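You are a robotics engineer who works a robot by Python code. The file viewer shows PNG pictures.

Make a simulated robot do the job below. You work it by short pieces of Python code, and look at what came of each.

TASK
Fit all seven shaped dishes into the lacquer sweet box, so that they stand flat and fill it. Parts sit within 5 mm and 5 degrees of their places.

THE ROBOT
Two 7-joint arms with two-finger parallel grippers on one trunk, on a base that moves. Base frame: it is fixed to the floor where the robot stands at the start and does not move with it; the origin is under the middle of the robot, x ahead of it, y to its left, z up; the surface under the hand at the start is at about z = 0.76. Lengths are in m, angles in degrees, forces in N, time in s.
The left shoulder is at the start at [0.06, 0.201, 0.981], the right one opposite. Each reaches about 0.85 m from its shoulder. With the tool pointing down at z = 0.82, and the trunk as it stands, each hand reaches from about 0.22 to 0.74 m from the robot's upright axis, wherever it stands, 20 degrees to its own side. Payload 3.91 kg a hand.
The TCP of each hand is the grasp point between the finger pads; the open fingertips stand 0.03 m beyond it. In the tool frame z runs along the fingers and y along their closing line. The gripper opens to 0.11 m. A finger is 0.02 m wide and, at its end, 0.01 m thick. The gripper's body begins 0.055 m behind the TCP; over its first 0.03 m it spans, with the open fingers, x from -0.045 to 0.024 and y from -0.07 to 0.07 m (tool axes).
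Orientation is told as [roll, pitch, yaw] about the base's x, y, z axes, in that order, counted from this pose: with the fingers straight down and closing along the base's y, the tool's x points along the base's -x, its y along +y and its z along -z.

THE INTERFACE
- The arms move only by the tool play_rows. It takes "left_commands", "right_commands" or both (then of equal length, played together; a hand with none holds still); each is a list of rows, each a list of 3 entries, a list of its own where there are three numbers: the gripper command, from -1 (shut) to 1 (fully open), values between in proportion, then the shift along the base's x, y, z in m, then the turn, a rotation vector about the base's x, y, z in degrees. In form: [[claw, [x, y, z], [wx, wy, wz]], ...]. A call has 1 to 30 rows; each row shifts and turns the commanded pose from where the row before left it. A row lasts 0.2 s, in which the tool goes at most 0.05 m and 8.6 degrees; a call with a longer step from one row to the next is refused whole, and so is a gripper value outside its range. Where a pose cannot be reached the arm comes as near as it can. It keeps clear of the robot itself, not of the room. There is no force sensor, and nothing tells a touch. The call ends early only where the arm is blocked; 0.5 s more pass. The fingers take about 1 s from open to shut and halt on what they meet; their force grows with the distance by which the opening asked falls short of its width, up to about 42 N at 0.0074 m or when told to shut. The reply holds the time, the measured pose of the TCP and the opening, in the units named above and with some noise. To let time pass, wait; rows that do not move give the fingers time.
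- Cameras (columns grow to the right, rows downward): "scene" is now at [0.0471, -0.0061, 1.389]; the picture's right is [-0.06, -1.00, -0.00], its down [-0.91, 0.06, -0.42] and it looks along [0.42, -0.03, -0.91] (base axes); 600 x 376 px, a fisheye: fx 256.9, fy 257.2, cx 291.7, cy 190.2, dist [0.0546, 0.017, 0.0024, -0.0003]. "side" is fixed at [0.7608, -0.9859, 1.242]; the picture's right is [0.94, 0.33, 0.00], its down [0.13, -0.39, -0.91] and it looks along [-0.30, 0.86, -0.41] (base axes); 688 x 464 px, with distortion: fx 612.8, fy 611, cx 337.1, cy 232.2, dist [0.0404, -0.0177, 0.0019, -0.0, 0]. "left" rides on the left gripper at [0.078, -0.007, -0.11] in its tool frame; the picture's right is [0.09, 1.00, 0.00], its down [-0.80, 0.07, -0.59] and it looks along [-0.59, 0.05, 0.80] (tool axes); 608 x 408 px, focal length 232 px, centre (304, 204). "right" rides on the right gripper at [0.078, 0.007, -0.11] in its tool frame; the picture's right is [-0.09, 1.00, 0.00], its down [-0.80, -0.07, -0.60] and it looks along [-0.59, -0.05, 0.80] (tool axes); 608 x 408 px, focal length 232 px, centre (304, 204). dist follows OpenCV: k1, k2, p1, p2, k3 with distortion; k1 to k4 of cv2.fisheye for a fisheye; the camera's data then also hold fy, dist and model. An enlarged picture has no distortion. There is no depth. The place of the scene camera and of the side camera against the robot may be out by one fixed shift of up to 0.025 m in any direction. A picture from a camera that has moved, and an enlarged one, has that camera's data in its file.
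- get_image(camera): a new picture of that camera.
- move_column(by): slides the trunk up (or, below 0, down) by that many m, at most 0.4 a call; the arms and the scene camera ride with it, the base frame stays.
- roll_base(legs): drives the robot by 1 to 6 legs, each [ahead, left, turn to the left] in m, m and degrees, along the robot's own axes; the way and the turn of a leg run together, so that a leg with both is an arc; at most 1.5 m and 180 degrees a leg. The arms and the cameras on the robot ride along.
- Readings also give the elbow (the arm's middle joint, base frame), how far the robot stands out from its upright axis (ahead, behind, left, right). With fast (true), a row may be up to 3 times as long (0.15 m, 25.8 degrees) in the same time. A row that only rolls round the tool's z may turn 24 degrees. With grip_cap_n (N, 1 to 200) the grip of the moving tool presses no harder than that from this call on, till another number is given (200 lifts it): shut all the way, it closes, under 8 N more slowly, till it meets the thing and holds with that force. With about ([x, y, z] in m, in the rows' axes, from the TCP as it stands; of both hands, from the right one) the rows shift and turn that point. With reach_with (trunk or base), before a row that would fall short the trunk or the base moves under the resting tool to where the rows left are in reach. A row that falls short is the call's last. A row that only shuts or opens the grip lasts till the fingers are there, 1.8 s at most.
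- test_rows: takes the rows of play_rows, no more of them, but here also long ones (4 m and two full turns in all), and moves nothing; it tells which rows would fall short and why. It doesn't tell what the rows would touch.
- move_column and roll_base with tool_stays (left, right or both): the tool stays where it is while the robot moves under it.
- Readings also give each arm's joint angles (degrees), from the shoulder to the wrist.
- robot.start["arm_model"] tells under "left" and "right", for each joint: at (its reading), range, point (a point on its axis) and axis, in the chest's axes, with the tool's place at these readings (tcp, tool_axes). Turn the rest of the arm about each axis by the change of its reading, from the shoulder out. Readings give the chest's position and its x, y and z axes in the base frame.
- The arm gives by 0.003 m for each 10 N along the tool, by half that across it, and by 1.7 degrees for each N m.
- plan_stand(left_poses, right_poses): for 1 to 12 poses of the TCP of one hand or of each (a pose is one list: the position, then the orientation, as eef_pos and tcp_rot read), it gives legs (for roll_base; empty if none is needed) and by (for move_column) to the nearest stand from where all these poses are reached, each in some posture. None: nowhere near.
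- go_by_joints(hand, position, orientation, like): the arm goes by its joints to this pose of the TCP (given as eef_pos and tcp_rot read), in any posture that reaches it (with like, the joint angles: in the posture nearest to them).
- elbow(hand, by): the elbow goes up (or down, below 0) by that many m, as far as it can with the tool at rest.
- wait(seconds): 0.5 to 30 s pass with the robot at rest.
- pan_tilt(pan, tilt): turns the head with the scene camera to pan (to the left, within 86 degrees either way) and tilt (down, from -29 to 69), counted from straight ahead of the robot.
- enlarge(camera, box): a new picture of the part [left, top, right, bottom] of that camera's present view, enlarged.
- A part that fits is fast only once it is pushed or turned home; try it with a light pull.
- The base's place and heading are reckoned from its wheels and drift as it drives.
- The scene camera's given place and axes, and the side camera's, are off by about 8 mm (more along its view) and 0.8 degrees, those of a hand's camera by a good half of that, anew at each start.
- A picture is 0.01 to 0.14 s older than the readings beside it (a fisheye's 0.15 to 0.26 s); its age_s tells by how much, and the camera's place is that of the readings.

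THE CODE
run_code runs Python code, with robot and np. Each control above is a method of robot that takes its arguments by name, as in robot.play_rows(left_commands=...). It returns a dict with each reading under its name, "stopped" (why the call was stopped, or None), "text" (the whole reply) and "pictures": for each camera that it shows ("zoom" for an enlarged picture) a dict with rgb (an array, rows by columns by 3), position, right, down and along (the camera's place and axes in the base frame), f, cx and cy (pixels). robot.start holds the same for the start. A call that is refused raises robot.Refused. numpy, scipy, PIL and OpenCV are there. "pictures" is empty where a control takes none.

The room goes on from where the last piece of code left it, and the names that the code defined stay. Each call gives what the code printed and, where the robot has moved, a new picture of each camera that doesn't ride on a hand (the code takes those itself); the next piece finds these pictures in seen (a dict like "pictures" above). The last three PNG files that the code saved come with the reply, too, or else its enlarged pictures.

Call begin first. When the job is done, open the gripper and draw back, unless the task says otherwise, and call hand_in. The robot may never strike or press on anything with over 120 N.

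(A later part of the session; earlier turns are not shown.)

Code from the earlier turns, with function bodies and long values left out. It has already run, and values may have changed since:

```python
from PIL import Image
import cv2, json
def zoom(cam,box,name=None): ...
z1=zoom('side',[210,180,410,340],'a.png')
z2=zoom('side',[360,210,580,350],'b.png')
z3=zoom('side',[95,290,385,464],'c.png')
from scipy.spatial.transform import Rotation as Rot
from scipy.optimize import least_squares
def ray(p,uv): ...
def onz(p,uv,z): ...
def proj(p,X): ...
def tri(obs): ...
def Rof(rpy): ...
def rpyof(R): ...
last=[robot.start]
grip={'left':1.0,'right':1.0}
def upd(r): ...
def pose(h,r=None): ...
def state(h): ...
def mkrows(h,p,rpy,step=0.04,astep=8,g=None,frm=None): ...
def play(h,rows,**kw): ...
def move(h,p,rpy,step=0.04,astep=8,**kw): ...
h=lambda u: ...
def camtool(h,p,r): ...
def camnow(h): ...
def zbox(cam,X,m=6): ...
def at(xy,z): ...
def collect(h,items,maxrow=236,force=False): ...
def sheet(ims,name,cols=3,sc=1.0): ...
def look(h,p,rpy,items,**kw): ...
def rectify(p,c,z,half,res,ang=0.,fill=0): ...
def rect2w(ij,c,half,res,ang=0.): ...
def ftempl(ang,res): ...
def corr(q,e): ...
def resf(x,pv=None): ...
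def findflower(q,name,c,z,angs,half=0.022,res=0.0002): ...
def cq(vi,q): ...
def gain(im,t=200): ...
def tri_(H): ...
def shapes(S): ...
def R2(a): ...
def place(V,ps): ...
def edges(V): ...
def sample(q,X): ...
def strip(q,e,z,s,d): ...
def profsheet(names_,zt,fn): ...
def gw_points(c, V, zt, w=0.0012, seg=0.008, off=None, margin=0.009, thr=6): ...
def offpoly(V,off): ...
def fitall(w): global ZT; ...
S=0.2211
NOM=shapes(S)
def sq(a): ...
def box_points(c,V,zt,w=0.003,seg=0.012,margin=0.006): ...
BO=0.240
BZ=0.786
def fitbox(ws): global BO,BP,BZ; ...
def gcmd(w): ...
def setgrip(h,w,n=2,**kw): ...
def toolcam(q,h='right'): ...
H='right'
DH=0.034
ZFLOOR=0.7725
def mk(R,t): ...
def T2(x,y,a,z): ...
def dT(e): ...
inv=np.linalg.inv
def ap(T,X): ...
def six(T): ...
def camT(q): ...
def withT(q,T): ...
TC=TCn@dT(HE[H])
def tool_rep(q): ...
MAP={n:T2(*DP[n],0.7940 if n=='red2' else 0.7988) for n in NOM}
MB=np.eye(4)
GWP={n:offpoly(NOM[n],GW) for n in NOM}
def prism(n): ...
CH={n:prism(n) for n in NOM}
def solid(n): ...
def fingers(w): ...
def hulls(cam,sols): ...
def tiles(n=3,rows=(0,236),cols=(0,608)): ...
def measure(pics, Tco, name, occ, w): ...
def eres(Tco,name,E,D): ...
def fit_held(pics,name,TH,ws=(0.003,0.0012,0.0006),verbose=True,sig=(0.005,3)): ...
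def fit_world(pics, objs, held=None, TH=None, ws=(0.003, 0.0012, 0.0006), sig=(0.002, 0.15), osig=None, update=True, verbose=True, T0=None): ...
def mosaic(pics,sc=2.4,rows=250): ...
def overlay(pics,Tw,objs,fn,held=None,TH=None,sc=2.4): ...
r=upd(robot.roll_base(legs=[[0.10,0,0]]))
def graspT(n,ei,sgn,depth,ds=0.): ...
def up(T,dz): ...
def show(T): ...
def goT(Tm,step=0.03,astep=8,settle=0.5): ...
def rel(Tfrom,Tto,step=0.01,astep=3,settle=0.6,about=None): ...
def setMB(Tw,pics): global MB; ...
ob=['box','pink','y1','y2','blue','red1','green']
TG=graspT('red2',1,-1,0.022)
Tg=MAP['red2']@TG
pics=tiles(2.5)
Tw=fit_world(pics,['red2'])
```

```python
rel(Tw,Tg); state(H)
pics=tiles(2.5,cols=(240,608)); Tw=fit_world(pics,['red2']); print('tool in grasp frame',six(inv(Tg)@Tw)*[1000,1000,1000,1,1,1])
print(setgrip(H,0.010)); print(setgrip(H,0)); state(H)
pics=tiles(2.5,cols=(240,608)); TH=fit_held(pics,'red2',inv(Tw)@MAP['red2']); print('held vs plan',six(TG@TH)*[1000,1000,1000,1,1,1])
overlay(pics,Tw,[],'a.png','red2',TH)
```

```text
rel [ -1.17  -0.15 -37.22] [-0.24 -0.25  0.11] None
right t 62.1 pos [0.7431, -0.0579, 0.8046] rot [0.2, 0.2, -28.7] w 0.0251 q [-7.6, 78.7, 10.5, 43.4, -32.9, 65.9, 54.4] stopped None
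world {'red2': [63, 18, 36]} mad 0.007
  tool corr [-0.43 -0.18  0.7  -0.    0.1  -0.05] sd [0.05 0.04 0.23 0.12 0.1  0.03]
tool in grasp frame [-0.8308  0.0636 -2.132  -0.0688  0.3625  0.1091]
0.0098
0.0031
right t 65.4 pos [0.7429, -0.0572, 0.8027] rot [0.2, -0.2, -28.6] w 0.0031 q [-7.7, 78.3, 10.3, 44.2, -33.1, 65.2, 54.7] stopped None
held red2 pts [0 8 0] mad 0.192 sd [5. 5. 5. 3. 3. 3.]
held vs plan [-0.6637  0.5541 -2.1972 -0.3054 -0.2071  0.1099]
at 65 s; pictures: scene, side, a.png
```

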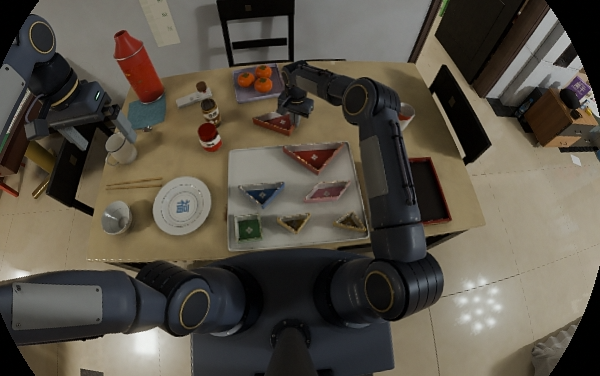

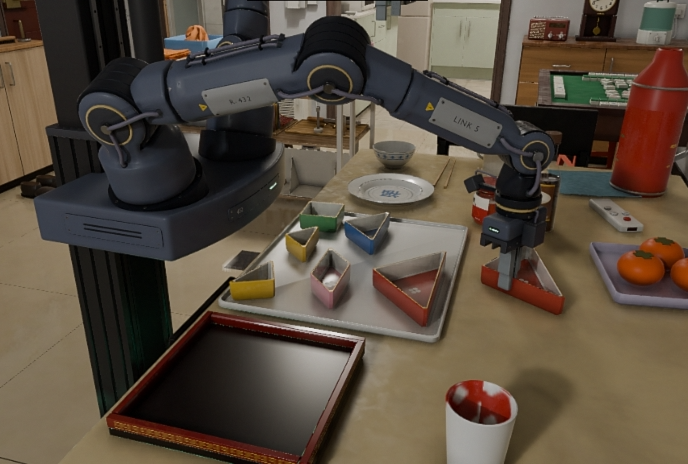

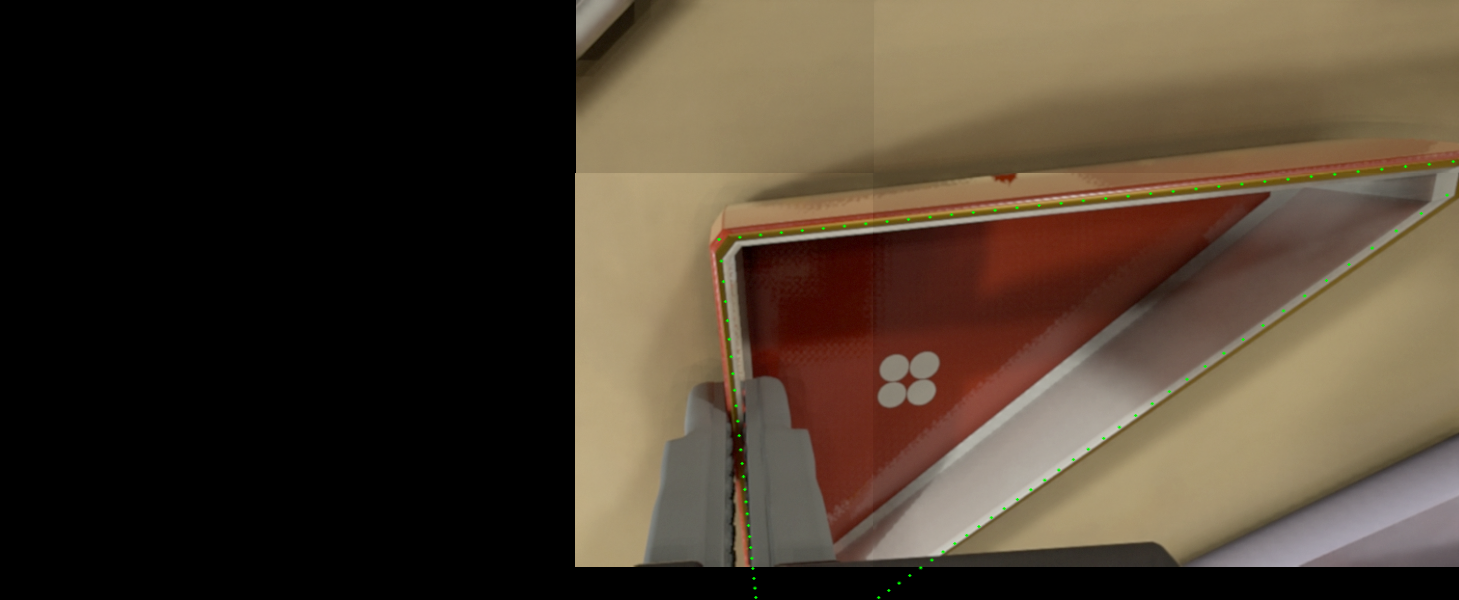

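```python
def fit_held(pics,name,TH,ws=(0.003,0.0012,0.0006),verbose=True,sig=(0.005,3)):
    wd=last[0][H+'_width']; T0=TH.copy(); x=np.zeros(6)
    pri=np.r_[[sig[0]]*3,[np.radians(sig[1])]*3]
    for w in ws:
        E,D,UV=measure(pics,inv(TH)@TC,name,[ap(inv(TH),f) for f in fingers(wd)],w)
        s=least_squares(lambda e:np.r_[eres(inv(T0@dT(x+e))@TC,name,E,D)/0.0001,(x+e)/pri],np.zeros(6),loss='cauchy' if w<0.002 else 'soft_l1',x_scale=pri,f_scale=1.5)
        x=x+s.x; TH=T0@dT(x)
    sd=np.sqrt(np.diag(np.linalg.inv(s.jac.T@s.jac)))
    if verbose: print('held',name,'pts',np.bincount(E,minlength=len(NOM[name])),'mad %.3f'%(np.median(np.abs(s.fun[:-6]))*0.1),'sd',(sd*np.r_[[1000]*3,[57.3]*3]).round(2))
    return TH
MM=np.array([1000,1000,1000,1,1,1])
TH=fit_held(pics,'red2',inv(Tw)@MAP['red2']); print('held vs plan',six(TG@TH)*MM)
rel(Tw,up(Tw,0.02),step=0.005,settle=1.0); state(H)
pics=tiles(2.5,cols=(240,608)); TH=fit_held(pics,'red2',TH); print('held vs plan',six(TG@TH)*MM)
overlay(pics,Tw,[],'a.png','red2',TH)
q=zoom('side',[460,210,600,330],'b.png')
```

```text
held red2 pts [65  8 36] mad 0.009 sd [0.38 0.31 1.4  0.32 1.71 0.31]
held vs plan [-0.0844  0.192  -2.0006 -0.1011 -0.0275  0.0156]
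rel [ 0.  0. 20.] [0. 0. 0.] None
right t 67.9 pos [0.7438, -0.0571, 0.8243] rot [-0.1, -0.1, -28.6] w 0.0031 q [-7.9, 76.4, 12.0, 44.1, -34.2, 68.0, 55.1] stopped None
held red2 pts [63  8  0] mad 0.007 sd [0.84 1.   4.89 3.01 2.76 0.34]
held vs plan [ 0.3018  1.4169 -1.9737 -1.778   2.0176  0.0016]
at 68 s; pictures: scene, side, a.png, b.png
```

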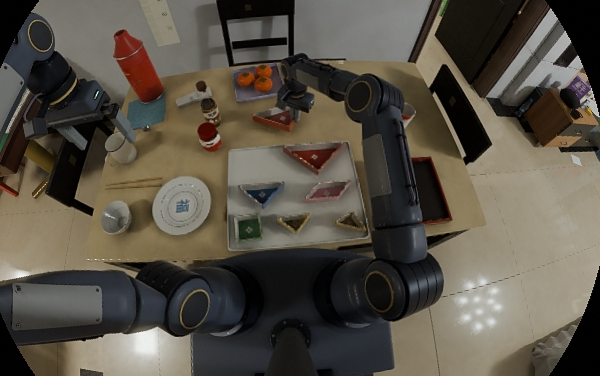

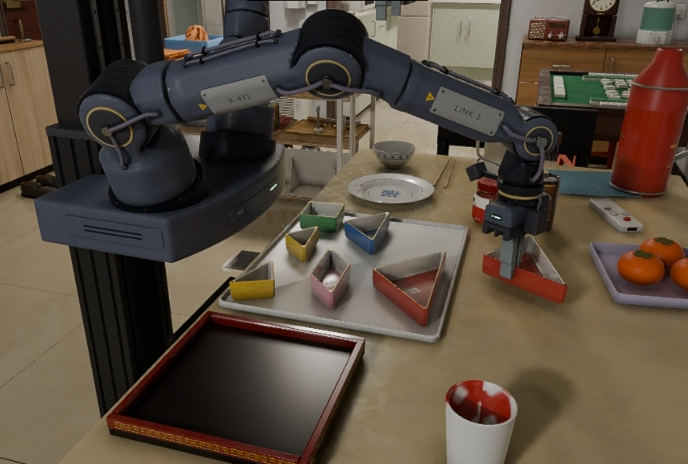

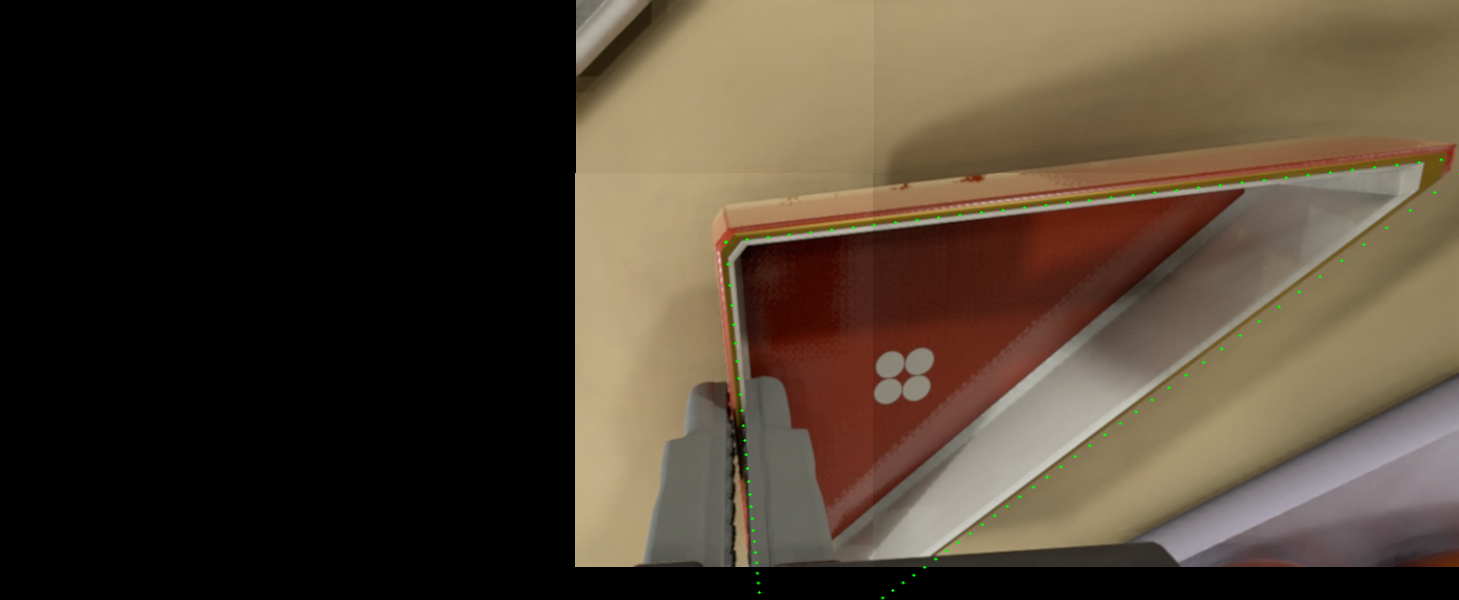

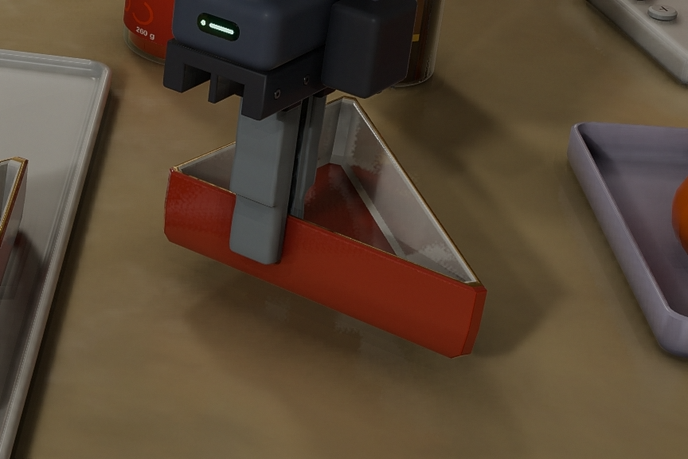

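```python
FLZ=0.7694-0.7988
def flower_obs(pics,Tco,name,occ=(),half=0.018,thr=0.75):
    cands=[]
    for q in pics:
        uv=proj(withT(q,Tco),at([(0.012,0),(-0.012,0),(0,0.012),(0,-0.012)],FLZ))
        if uv.min()>4 and uv[:,0].max()<604 and uv[:,1].max()<404: cands.append(q)
    q=cands[0] if cands else mosaic(pics,2.5)
    c=withT(q,Tco); X=np.array([0,0,FLZ]); u0=proj(c,X)[0]
    if (X-c['position'])@c['along']<0.03 or not(0<u0[0]<q['rgb'].shape[1] and 0<u0[1]<q['rgb'].shape[0]): return None
    s,a,xy=findflower(c,name,(0,0),FLZ,[0],half=half,res=0.00015)
    if s<thr: return None
    uv=proj(c,np.r_[xy,FLZ])[0]
    return np.array([(uv[0]-q['cx'])/q['f'],(uv[1]-q['cy'])/q['f'],1]),s
def fres(Tco,fo):
    if fo is None: return np.zeros(0)
    d=Tco[:3,:3]@fo[0]; return Tco[:2,3]+d[:2]*(FLZ-Tco[2,3])/d[2]
def fit_held(pics,name,TH,ws=(0.004,0.002,0.001,0.0006),verbose=True,sig=(0.005,3)):
    wd=last[0][H+'_width']; T0=TH.copy(); x=np.zeros(6)
    pri=np.r_[[sig[0]]*3,[np.radians(sig[1])]*3]
    for w in ws:
        E,D,UV=measure(pics,inv(TH)@TC,name,[ap(inv(TH),f) for f in fingers(wd)],w)
        fo=flower_obs(pics,inv(TH)@TC,name)
        def f(e):
            Tco=inv(T0@dT(x+e))@TC
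            return np.r_[eres(Tco,name,E,D)/0.0001,np.tile(fres(Tco,fo),6)/0.0001,(x+e)/pri]
        s=least_squares(f,np.zeros(6),loss='cauchy' if w<0.002 else 'soft_l1',x_scale=pri,f_scale=1.5)
        x=x+s.x; TH=T0@dT(x)
    sd=np.sqrt(np.diag(np.linalg.inv(s.jac.T@s.jac)))
    if verbose: print('held',name,'pts',np.bincount(E,minlength=len(NOM[name])),'mad %.3f'%(np.median(np.abs(s.fun[:len(E)]))*0.1),'flower',None if fo is None else (round(float(fo[1]),2),(fres(inv(TH)@TC,fo)*1000).round(2)),'sd',(sd*np.r_[[1000]*3,[57.3]*3]).round(2))
    return TH
TH=fit_held(pics,'red2',TH); print('held vs plan',six(TG@TH)*MM)
overlay(pics,Tw,[],'a.png','red2',TH)
```

```text
held red2 pts [65  8 40] mad 0.005 flower (0.98, array([-0.02,  0.06])) sd [0.05 0.03 0.15 0.05 0.16 0.04]
held vs plan [ 0.5115  0.9563 -4.2681 -2.3367  2.8065 -0.2258]
at 68 s; pictures: a.png
```

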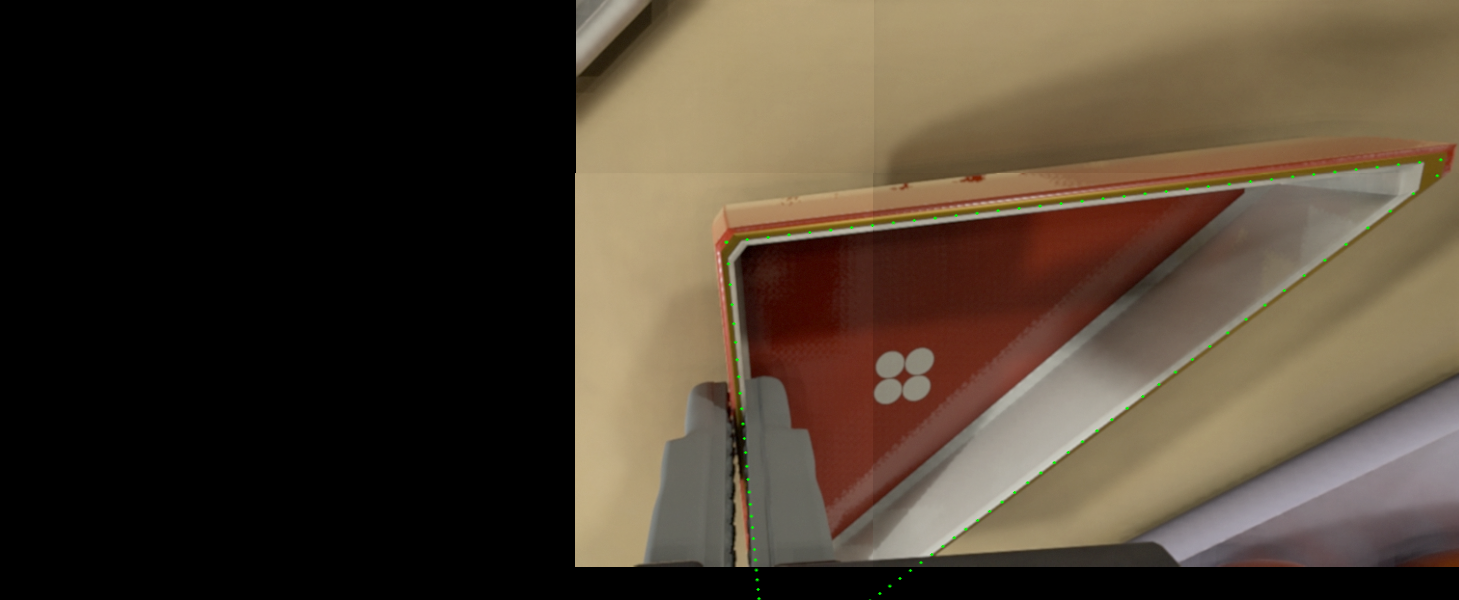

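```python
u=S/4
LAY={'red2':(4/3*u,0,0),'red1':(0,4/3*u,90),'y1':(u,-5/3*u,-90),'green':(0,-u,45),'y2':(-2/3*u,0,180),'pink':(-1.5*u,0.5*u,0),'blue':(-4/3*u,-4/3*u,45)}
ZR=ZFLOOR+DH-BZ   # rim height of a seated dish above the box's rim
placed=[]
def target(n,bias=(0,0,0),dz=0.):
    x,y,a=LAY[n]; return MAP['box']@T2(x+bias[0]/1000,y+bias[1]/1000,a+bias[2],ZR+dz)
def err(n,Td):
    B=inv(MAP['box'])@Td; x,y,a=LAY[n]; e=six(B@inv(T2(0,0,a,0))); e[:3]-=[x,y,ZR]; return (e*MM).round(2)
def sep(A,B):
    best=-1
    for P,Q in((A,B),(B,A)):
        for a,t,n,L in edges(P): best=max(best,((Q-a)@n).min())
    return best
def gaps(n,Td,others=None):
    B=inv(MAP['box']); X=ap(B@Td,solid(n))[:,:2]; A=cv2.convexHull(X.astype(np.float32)*1000)[:,0].astype(float)/1000
    if cv2.contourArea((A*1000).astype(np.float32),True)<0: A=A[::-1]
    A=A[np.linalg.norm(A-np.roll(A,1,0),axis=1)>1e-6]
    hw=BO/2-0.01; o={}
    for k,vv in(('far',hw-X[:,0].max()),('near',hw+X[:,0].min()),('left',hw-X[:,1].max()),('right',hw+X[:,1].min())):
        if vv<0.004: o[k]=round(float(vv*1000),2)
    for m in (placed if others is None else others):
        if m==n: continue
        g=sep(A,ap(B@MAP[m],at(CH[m],0))[:,:2])
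        if g<0.006: o[m]=round(float(g*1000),2)
    return o
def check(n,fn='a.png',osig=None,extra=(),tl=2.5,sig=(0.002,0.15),ws=(0.003,0.0012,0.0006)):
    global pics,TH,Tw
    pics=tiles(tl); TH=fit_held(pics,n,TH,ws=(0.003,0.001,0.0006))
    ob=['box']+[m for m in placed if m!=n]+list(extra)
    Tw=fit_world(pics,ob,n,TH,osig=osig,sig=sig,ws=ws)
    print(' >> dish error (mm,deg)',err(n,Tw@TH),'gaps',gaps(n,Tw@TH),'| in hand',(six(TG@TH)*MM).round(2))
    if fn: overlay(pics,Tw,ob,fn,n,TH)
def steer(n,bias,dz,step=0.005,settle=1.2):
    return rel(Tw,target(n,bias,dz)@inv(TH),step=step,settle=settle)
TH0=TH.copy()
rel(Tw,up(Tw,0.045),step=0.01)
goT(T2(0.58,-0.17,8,0.885)@inv(TH),step=0.02,astep=4)
goT(target('red2',(-2,0,0),0.05)@inv(TH),step=0.02,astep=4,settle=1.2)
check('red2')
```

```text
rel [ 0.  0. 45.] [0. 0. 0.] None
right t 73.4 pos [0.5479, -0.21, 0.8947] rot [3.7, -0.3, -37.1] w 0.0031 q [7.6, 32.8, 8.9, 107.8, -33.9, 42.2, 62.3] stopped None
right t 78.3 pos [0.4907, -0.4565, 0.8645] rot [3.7, -0.3, -42.8] w 0.0031 q [43.0, 28.8, 8.2, 100.5, -25.4, 40.8, 23.8] stopped None
held red2 pts [55  8 32] mad 0.033 flower (0.89, array([-0.02,  0.14])) sd [0.06 0.04 0.17 0.06 0.17 0.04]
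world {'box': [3, 7, 34]} mad 0.023
  tool corr [-0.42  0.06 -1.12  0.02  0.   -0.01] sd [0.35 0.48 0.13 0.12 0.13 0.09]
 >> dish error (mm,deg) [-2.15 -2.28 49.3   0.04 -0.14  0.41] gaps {'far': 1.95, 'right': 3.53} | in hand [ 0.72  0.87 -4.89 -2.37  2.54 -0.18]
at 78 s; pictures: scene, side, a.png
```

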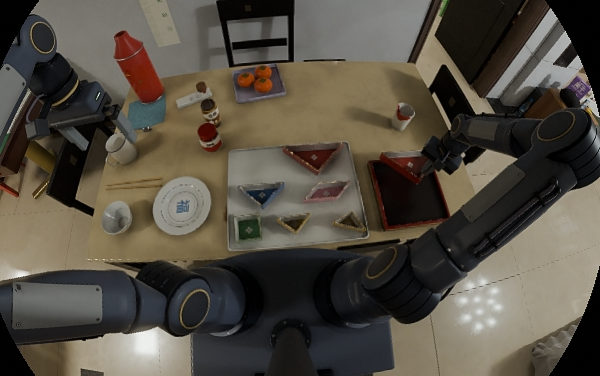

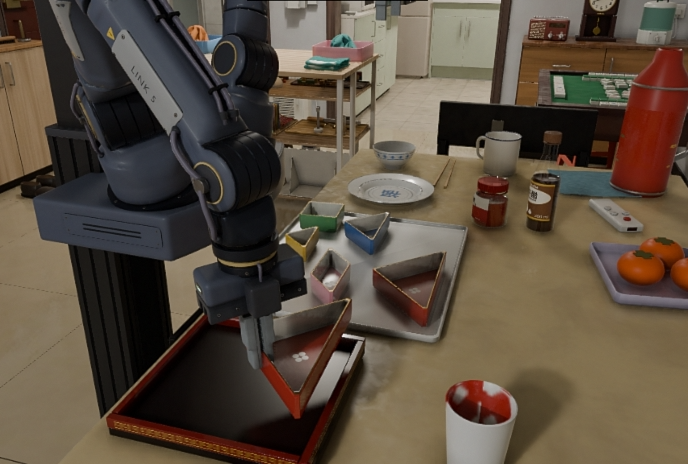

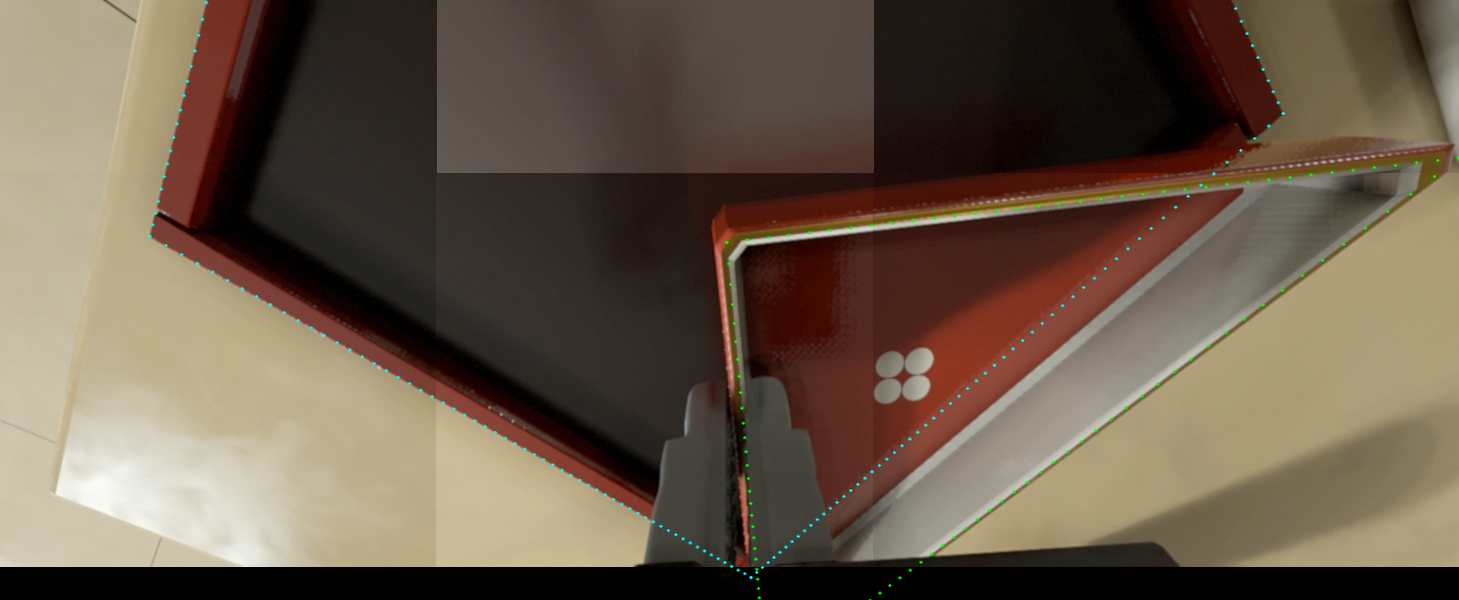

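```python
def corner(n,i): return ap(MAP[n],at(CH[n][2*i:2*i+2].mean(0),0))[0]
BC=ap(MAP['box'],at(sq(BO),0))
cor=[(z2,(43,195),corner('red1',1)),(z2,(204,318),corner('red1',2)),(z2,(268,141),corner('red1',0)),(z2,(383,182),corner('red2',1)),(z2,(530,108),corner('red2',0)),(z2,(636,280),corner('red2',2)),
(z1,(402,197),corner('pink',1)),(z1,(457,238),corner('pink',0)),(z1,(405,318),corner('pink',3)),(z1,(347,266),corner('pink',2)),(z1,(345,62),corner('green',1)),(z1,(440,70),corner('green',0)),
(z3,(270,93),BC[1]),(z3,(640,158),BC[0]),(z3,(28,343),BC[2])]
TS0=camT(z1)
s=least_squares(lambda e:np.concatenate([proj(withT(q,TS0@dT(e)),X)[0]-uv for q,uv,X in cor]),np.zeros(6),x_scale=0.01,loss='soft_l1')
TS=TS0@dT(s.x); print(s.x,np.abs(s.fun).max())
def sidezoom(X,m=5,cam='side'):
    uv=proj(withT(dict(f=612.8,cx=337.1,cy=232.2),TS),X); lo=uv.min(0)-m; hi=uv.max(0)+m
    c=(lo+hi)/2; w=min(688,max(hi[0]-lo[0],(hi[1]-lo[1])*688/464,115)); hh=w*464/688
    x0=np.clip(c[0]-w/2,0,688-w); y0=np.clip(c[1]-hh/2,0,464-hh)
    return zoom('side',[int(x0),int(y0),int(x0+w),int(y0+hh)])
sp={n:[sidezoom(ap(MAP[n],at(NOM[n],0)))] for n in['red1','pink','y1','y2','blue','green']}; sp['red2']=[z2]
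sp['box']=[z3]
for w in(0.003,0.0012,0.0008):
    M={n:measure(sp[n],inv(MAP[n])@TS,n,[],w) for n in sp}
    s=least_squares(lambda e:np.concatenate([eres(inv(MAP[n])@TS@dT(e),n,M[n][0],M[n][1])/0.0002 for n in sp]),np.zeros(6),x_scale=0.001,loss='soft_l1')
    TS=TS@dT(s.x); print(s.x*1000,np.median(np.abs(s.fun))*0.2)
for n in sp:
    r_=eres(inv(MAP[n])@TS,n,M[n][0],M[n][1])*1000; print(n,[(int((M[n][0]==i).sum()),round(float(np.median(r_[M[n][0]==i])),2)) for i in np.unique(M[n][0])],np.unique(M[n][0]))
def draw(q,Tc,L,sc=2):
    im=cv2.resize(np.clip((q['rgb']/255.)**0.75*300,0,255).astype(np.uint8),None,fx=sc,fy=sc,interpolation=cv2.INTER_CUBIC); c=withT(q,Tc)
    for T,V,z,col in L:
        for a,t,n,Ln in edges(V):
            X=ap(T,at(a+np.linspace(0,Ln,max(2,int(Ln/0.004)))[:,None]*t,z))
            for uv in proj(c,X)*sc-0.5: cv2.circle(im,tuple(int(u) for u in np.round(np.clip(uv,-1e4,1e4)*16)),14,col,-1,cv2.LINE_AA,4)
    return im
q=sidezoom(np.r_[ap(Tw@TH,solid('red2')),BC[[0,3]]])
Image.fromarray(draw(q,TS,[(MAP['box'],sq(BO),0,(0,255,255)),(Tw@TH,GWP['red2'],0,(0,255,0)),(Tw@TH,CH['red2'],-DH,(255,255,0))])).save('a.png')
```

```text
[ 0.0062 -0.0195 -0.0121  0.0027  0.0028  0.0019] 5.155835879177232
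[-2.5536 -1.168   3.7657 -1.5343  2.5363 -2.8513] 0.3001090907673934
[-0.5178  0.5634  0.3184  0.5856  0.5963  0.2213] 0.23821059460051208
[ 0.7897 -0.5043  0.2214 -0.4273 -0.6132  0.2969] 0.1927744710048876
red1 [(26, -0.06), (38, -0.2)] [0 2]
pink [(8, 0.4), (17, -0.31), (5, -0.86), (16, 0.03)] [0 1 2 3]
y1 [(4, -0.11), (3, -0.01), (10, 0.32)] [0 1 2]
y2 [] []
blue [(14, 0.45), (25, -0.3)] [0 2]
green [(11, -0.24), (11, 0.15), (11, -0.18)] [1 2 3]
red2 [(25, -0.47), (38, 0.11)] [0 2]
box [(28, 0.03)] [1]
at 78 s; pictures: a.png
```

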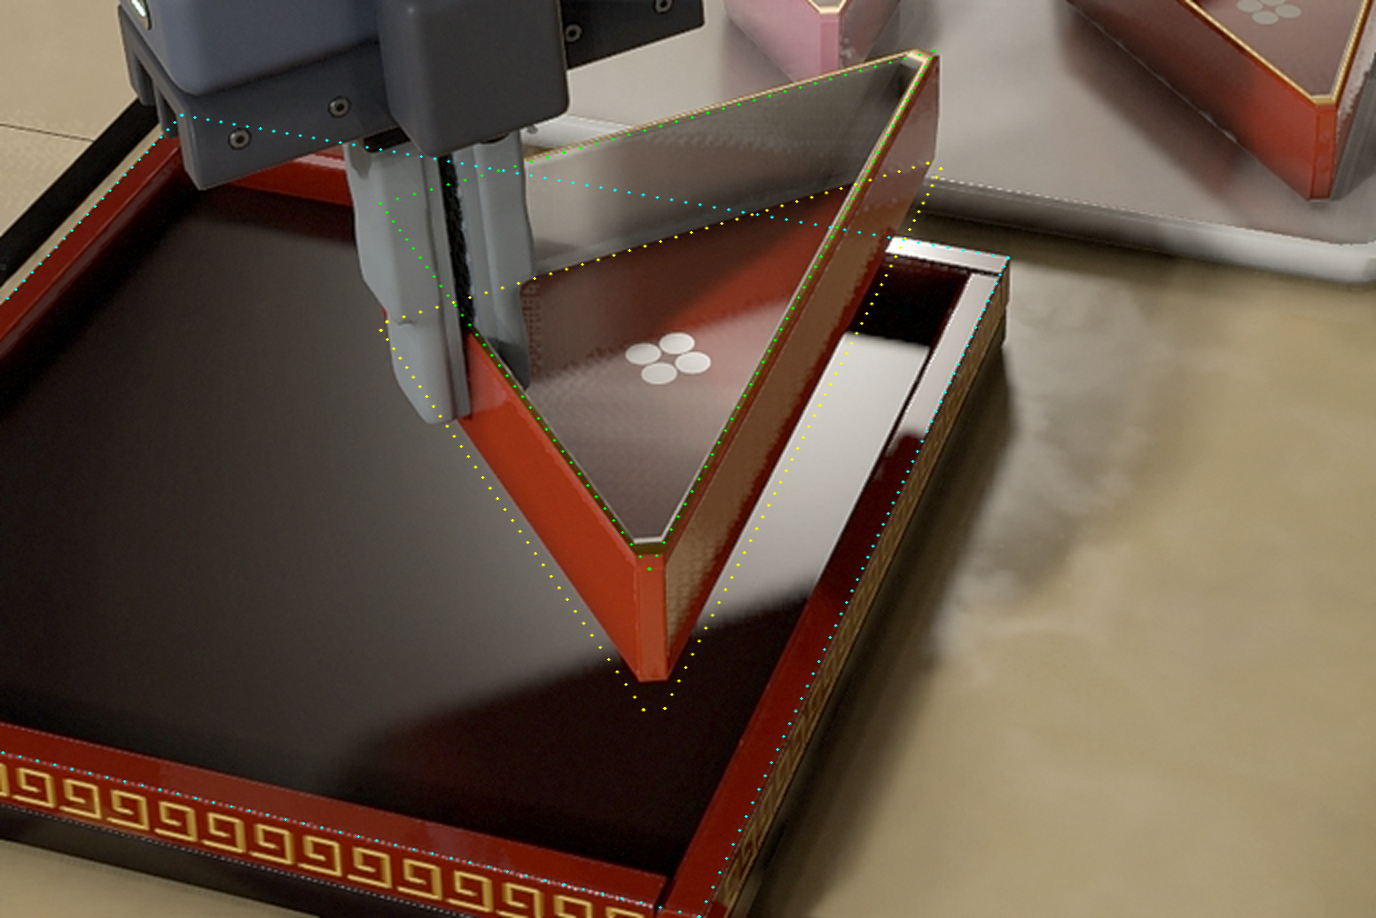

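```python
def sidecheck(n,Td,fn=None):
    q=sidezoom(np.r_[ap(Td,solid(n))],m=12)
    occ=[ap(inv(Td)@Tw,f) for f in fingers(last[0][H+'_width'])]
    E,D,UV=measure([q],inv(Td)@TS,n,occ,0.002); r_=eres(inv(Td)@TS,n,E,D)*1000
    print('   side res',{int(i):(int((E==i).sum()),round(float(np.median(r_[E==i][:max(1,(E==i).sum()//2)])),2),round(float(np.median(r_[E==i][(E==i).sum()//2:])),2)) for i in np.unique(E)})
    if fn: Image.fromarray(draw(q,TS,[(MAP['box'],sq(BO),0,(0,255,255)),(Td,GWP[n],0,(0,255,0))],sc=2)).save(fn)
sidecheck('red2',Tw@TH)
steer('red2',(-1,0,0),0.03); check('red2',None); sidecheck('red2',Tw@TH)
steer('red2',(-1,0,0),0.016); check('red2'); sidecheck('red2',Tw@TH,'b.png')
```

```text
side res {0: (2, 0.48, 0.51), 1: (8, -0.59, -0.63), 2: (35, -0.54, -0.65)}
rel [  0.83   2.57 -19.19] [-0.04  0.14 -0.41] None
held red2 pts [55  8 32] mad 0.037 flower (0.92, array([-0.02,  0.13])) sd [0.06 0.04 0.17 0.06 0.17 0.04]
world {'box': [3, 7, 20]} mad 0.006
  tool corr [-0.14  0.94  0.73 -0.    0.04 -0.07] sd [0.34 0.47 0.12 0.12 0.14 0.1 ]
 >> dish error (mm,deg) [-0.8   0.5  30.69 -0.21 -0.43 -0.13] gaps {'far': 0.94} | in hand [ 0.71  0.87 -4.86 -2.37  2.57 -0.19]
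   side res {0: (2, 0.37, 0.44), 1: (7, -0.74, -0.71), 2: (37, -0.34, -0.51)}
rel [ -0.02  -0.62 -14.55] [0.19 0.44 0.13] None
held red2 pts [55  8 32] mad 0.035 flower (0.94, array([-0.02,  0.12])) sd [0.06 0.04 0.17 0.06 0.17 0.04]
world {'box': [3, 8, 12]} mad 0.005
  tool corr [-0.22  0.59  0.74 -0.05 -0.02  0.02] sd [0.3  0.45 0.12 0.11 0.13 0.1 ]
 >> dish error (mm,deg) [-0.91 -0.2  15.33  0.23  0.19 -0.14] gaps {'far': 1.27} | in hand [ 0.69  0.87 -4.84 -2.39  2.57 -0.2 ]
   side res {0: (2, 0.44, 0.49), 1: (7, -0.9, -1.08), 2: (35, -0.34, -0.5)}
at 83 s; pictures: scene, side, a.png, b.png
```

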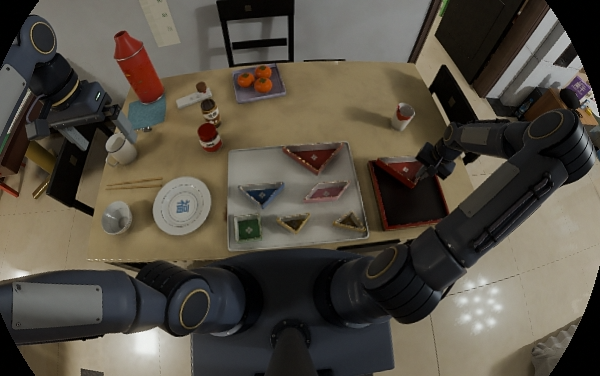

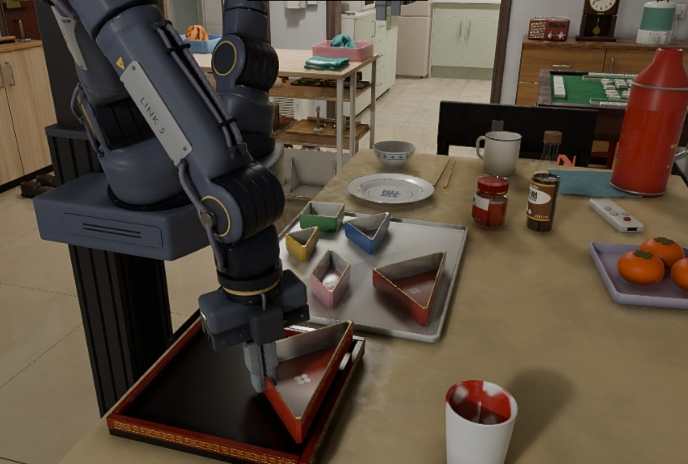

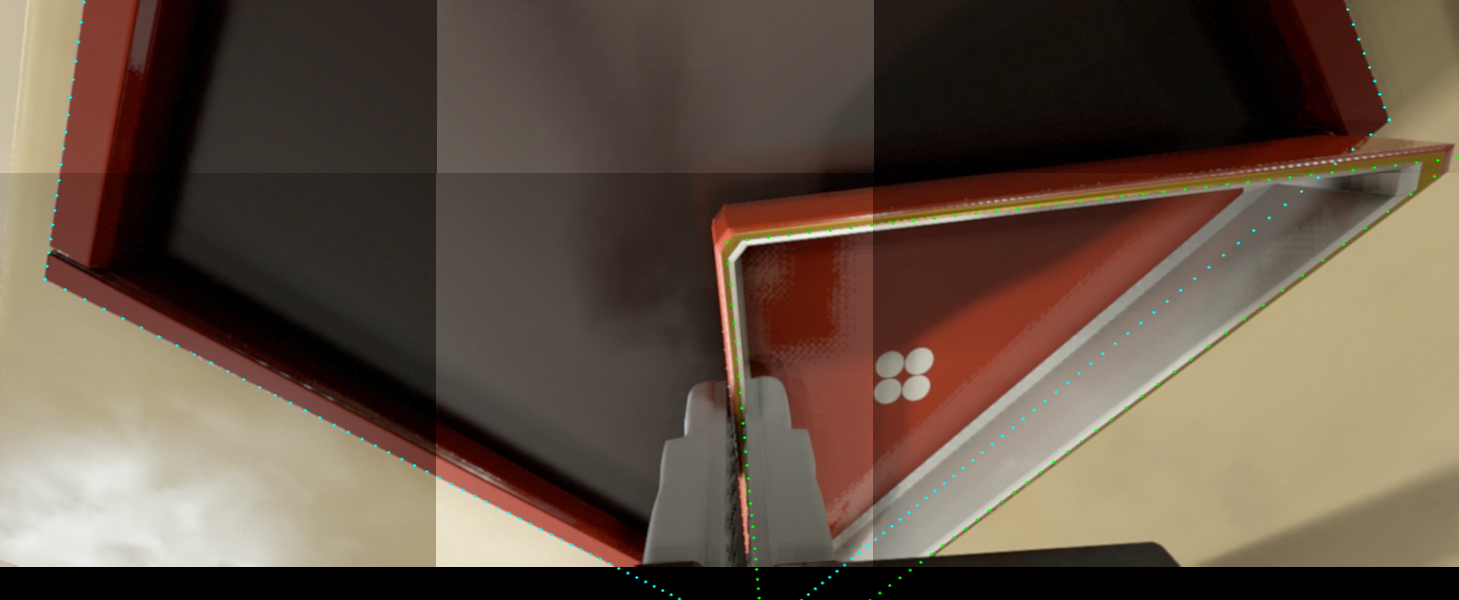

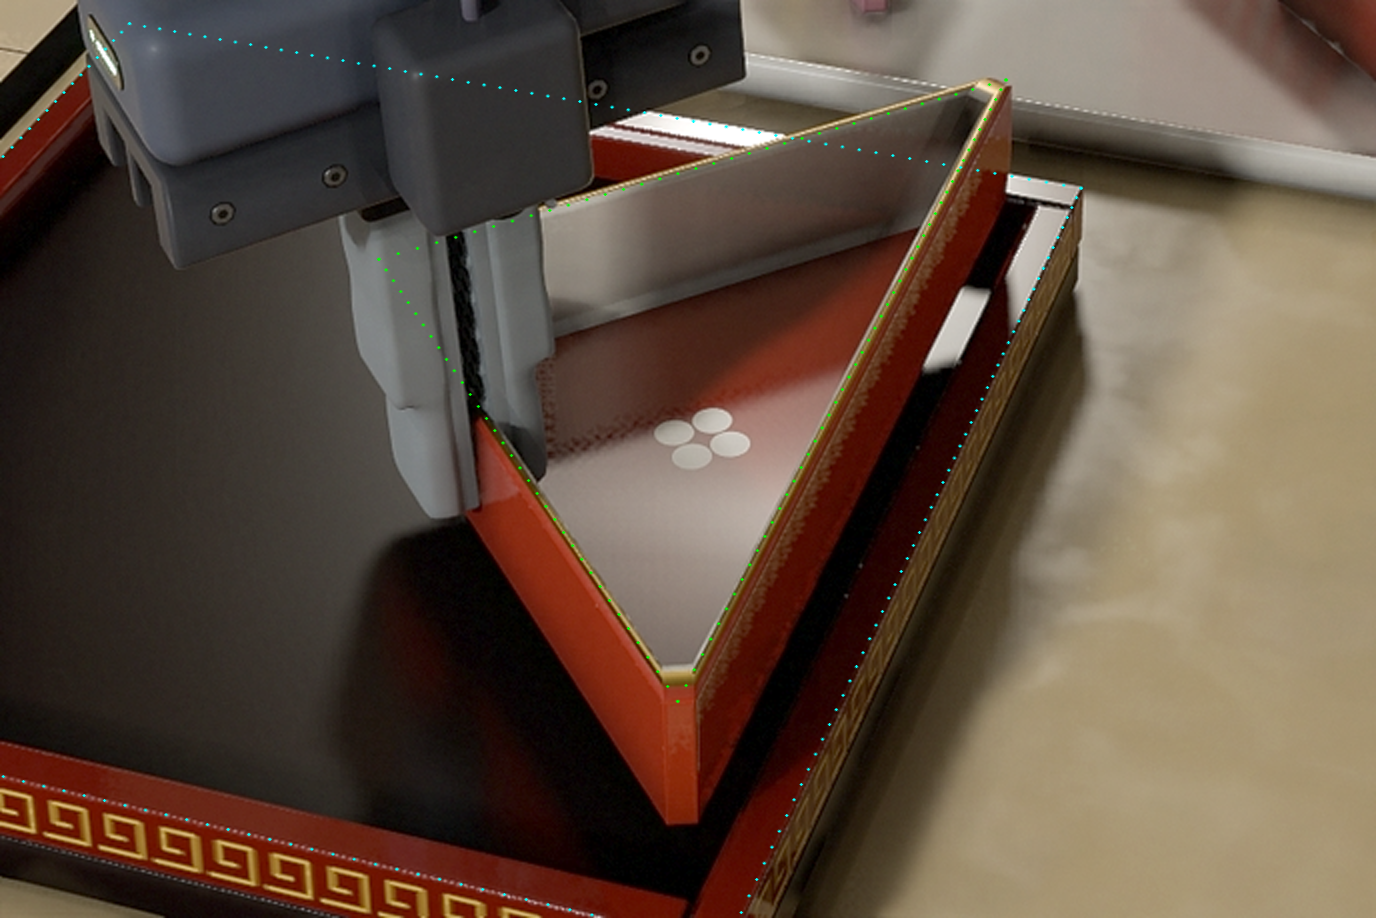

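```python
steer('red2',(-0.6,0,0),0.006); check('red2',None); sidecheck('red2',Tw@TH)
steer('red2',(-0.2,0,0),0.003); check('red2',None); sidecheck('red2',Tw@TH)
steer('red2',(0.1,0.1,0),0.0015); check('red2'); sidecheck('red2',Tw@TH,'b.png')
```

```text
rel [ 0.36  0.16 -9.31] [-0.22 -0.2   0.14] None
held red2 pts [55  8 32] mad 0.036 flower (0.93, array([-0.02,  0.12])) sd [0.06 0.04 0.16 0.06 0.17 0.04]
world {'box': [2, 0, 5]} mad 0.002
  tool corr [-0.4  -0.37 -0.51  0.01 -0.   -0.  ] sd [1.47 1.47 0.2  0.14 0.14 0.14]
 >> dish error (mm,deg) [ 0.35 -0.27  6.06  0.1  -0.   -0.15] gaps {'far': 0.0} | in hand [ 0.69  0.87 -4.83 -2.39  2.59 -0.2 ]
   side res {0: (2, 0.53, 0.53), 1: (8, -0.87, -1.07), 2: (35, -0.47, -0.66)}
rel [-0.46  0.18 -3.  ] [-0.1  -0.    0.15] None
held red2 pts [55  8 32] mad 0.035 flower (0.93, array([-0.02,  0.12])) sd [0.06 0.04 0.17 0.06 0.17 0.04]
world {'box': [3, 0, 4]} mad 0.007
  tool corr [-0.89 -0.9   0.01  0.01 -0.01  0.  ] sd [1.63 1.63 0.2  0.15 0.15 0.14]
 >> dish error (mm,deg) [-1.48  0.35  3.41  0.1  -0.   -0.09] gaps {'far': 1.95} | in hand [ 0.69  0.87 -4.82 -2.39  2.6  -0.21]
   side res {0: (1, 0.04, 0.04), 1: (8, -1.34, -1.49), 2: (35, 0.06, -0.05)}
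rel [ 1.65 -0.23 -1.85] [-0.1  -0.    0.09] None
held red2 pts [55  8 32] mad 0.039 flower (0.94, array([-0.02,  0.12])) sd [0.06 0.04 0.17 0.06 0.17 0.04]
world {'box': [1, 0, 4]} mad 0.001
  tool corr [-0.19 -0.2   0.13  0.01  0.   -0.01] sd [1.46 1.43 0.2  0.15 0.15 0.14]
 >> dish error (mm,deg) [-0.65  0.1   0.58 -0.55  0.14  0.38] gaps {'far': 0.6} | in hand [ 0.71  0.86 -4.89 -2.38  2.53 -0.19]
   side res {0: (1, 1.63, 1.63), 1: (6, -1.74, -1.84), 2: (35, 0.73, 0.63)}
at 88 s; pictures: scene, side, a.png, b.png
```

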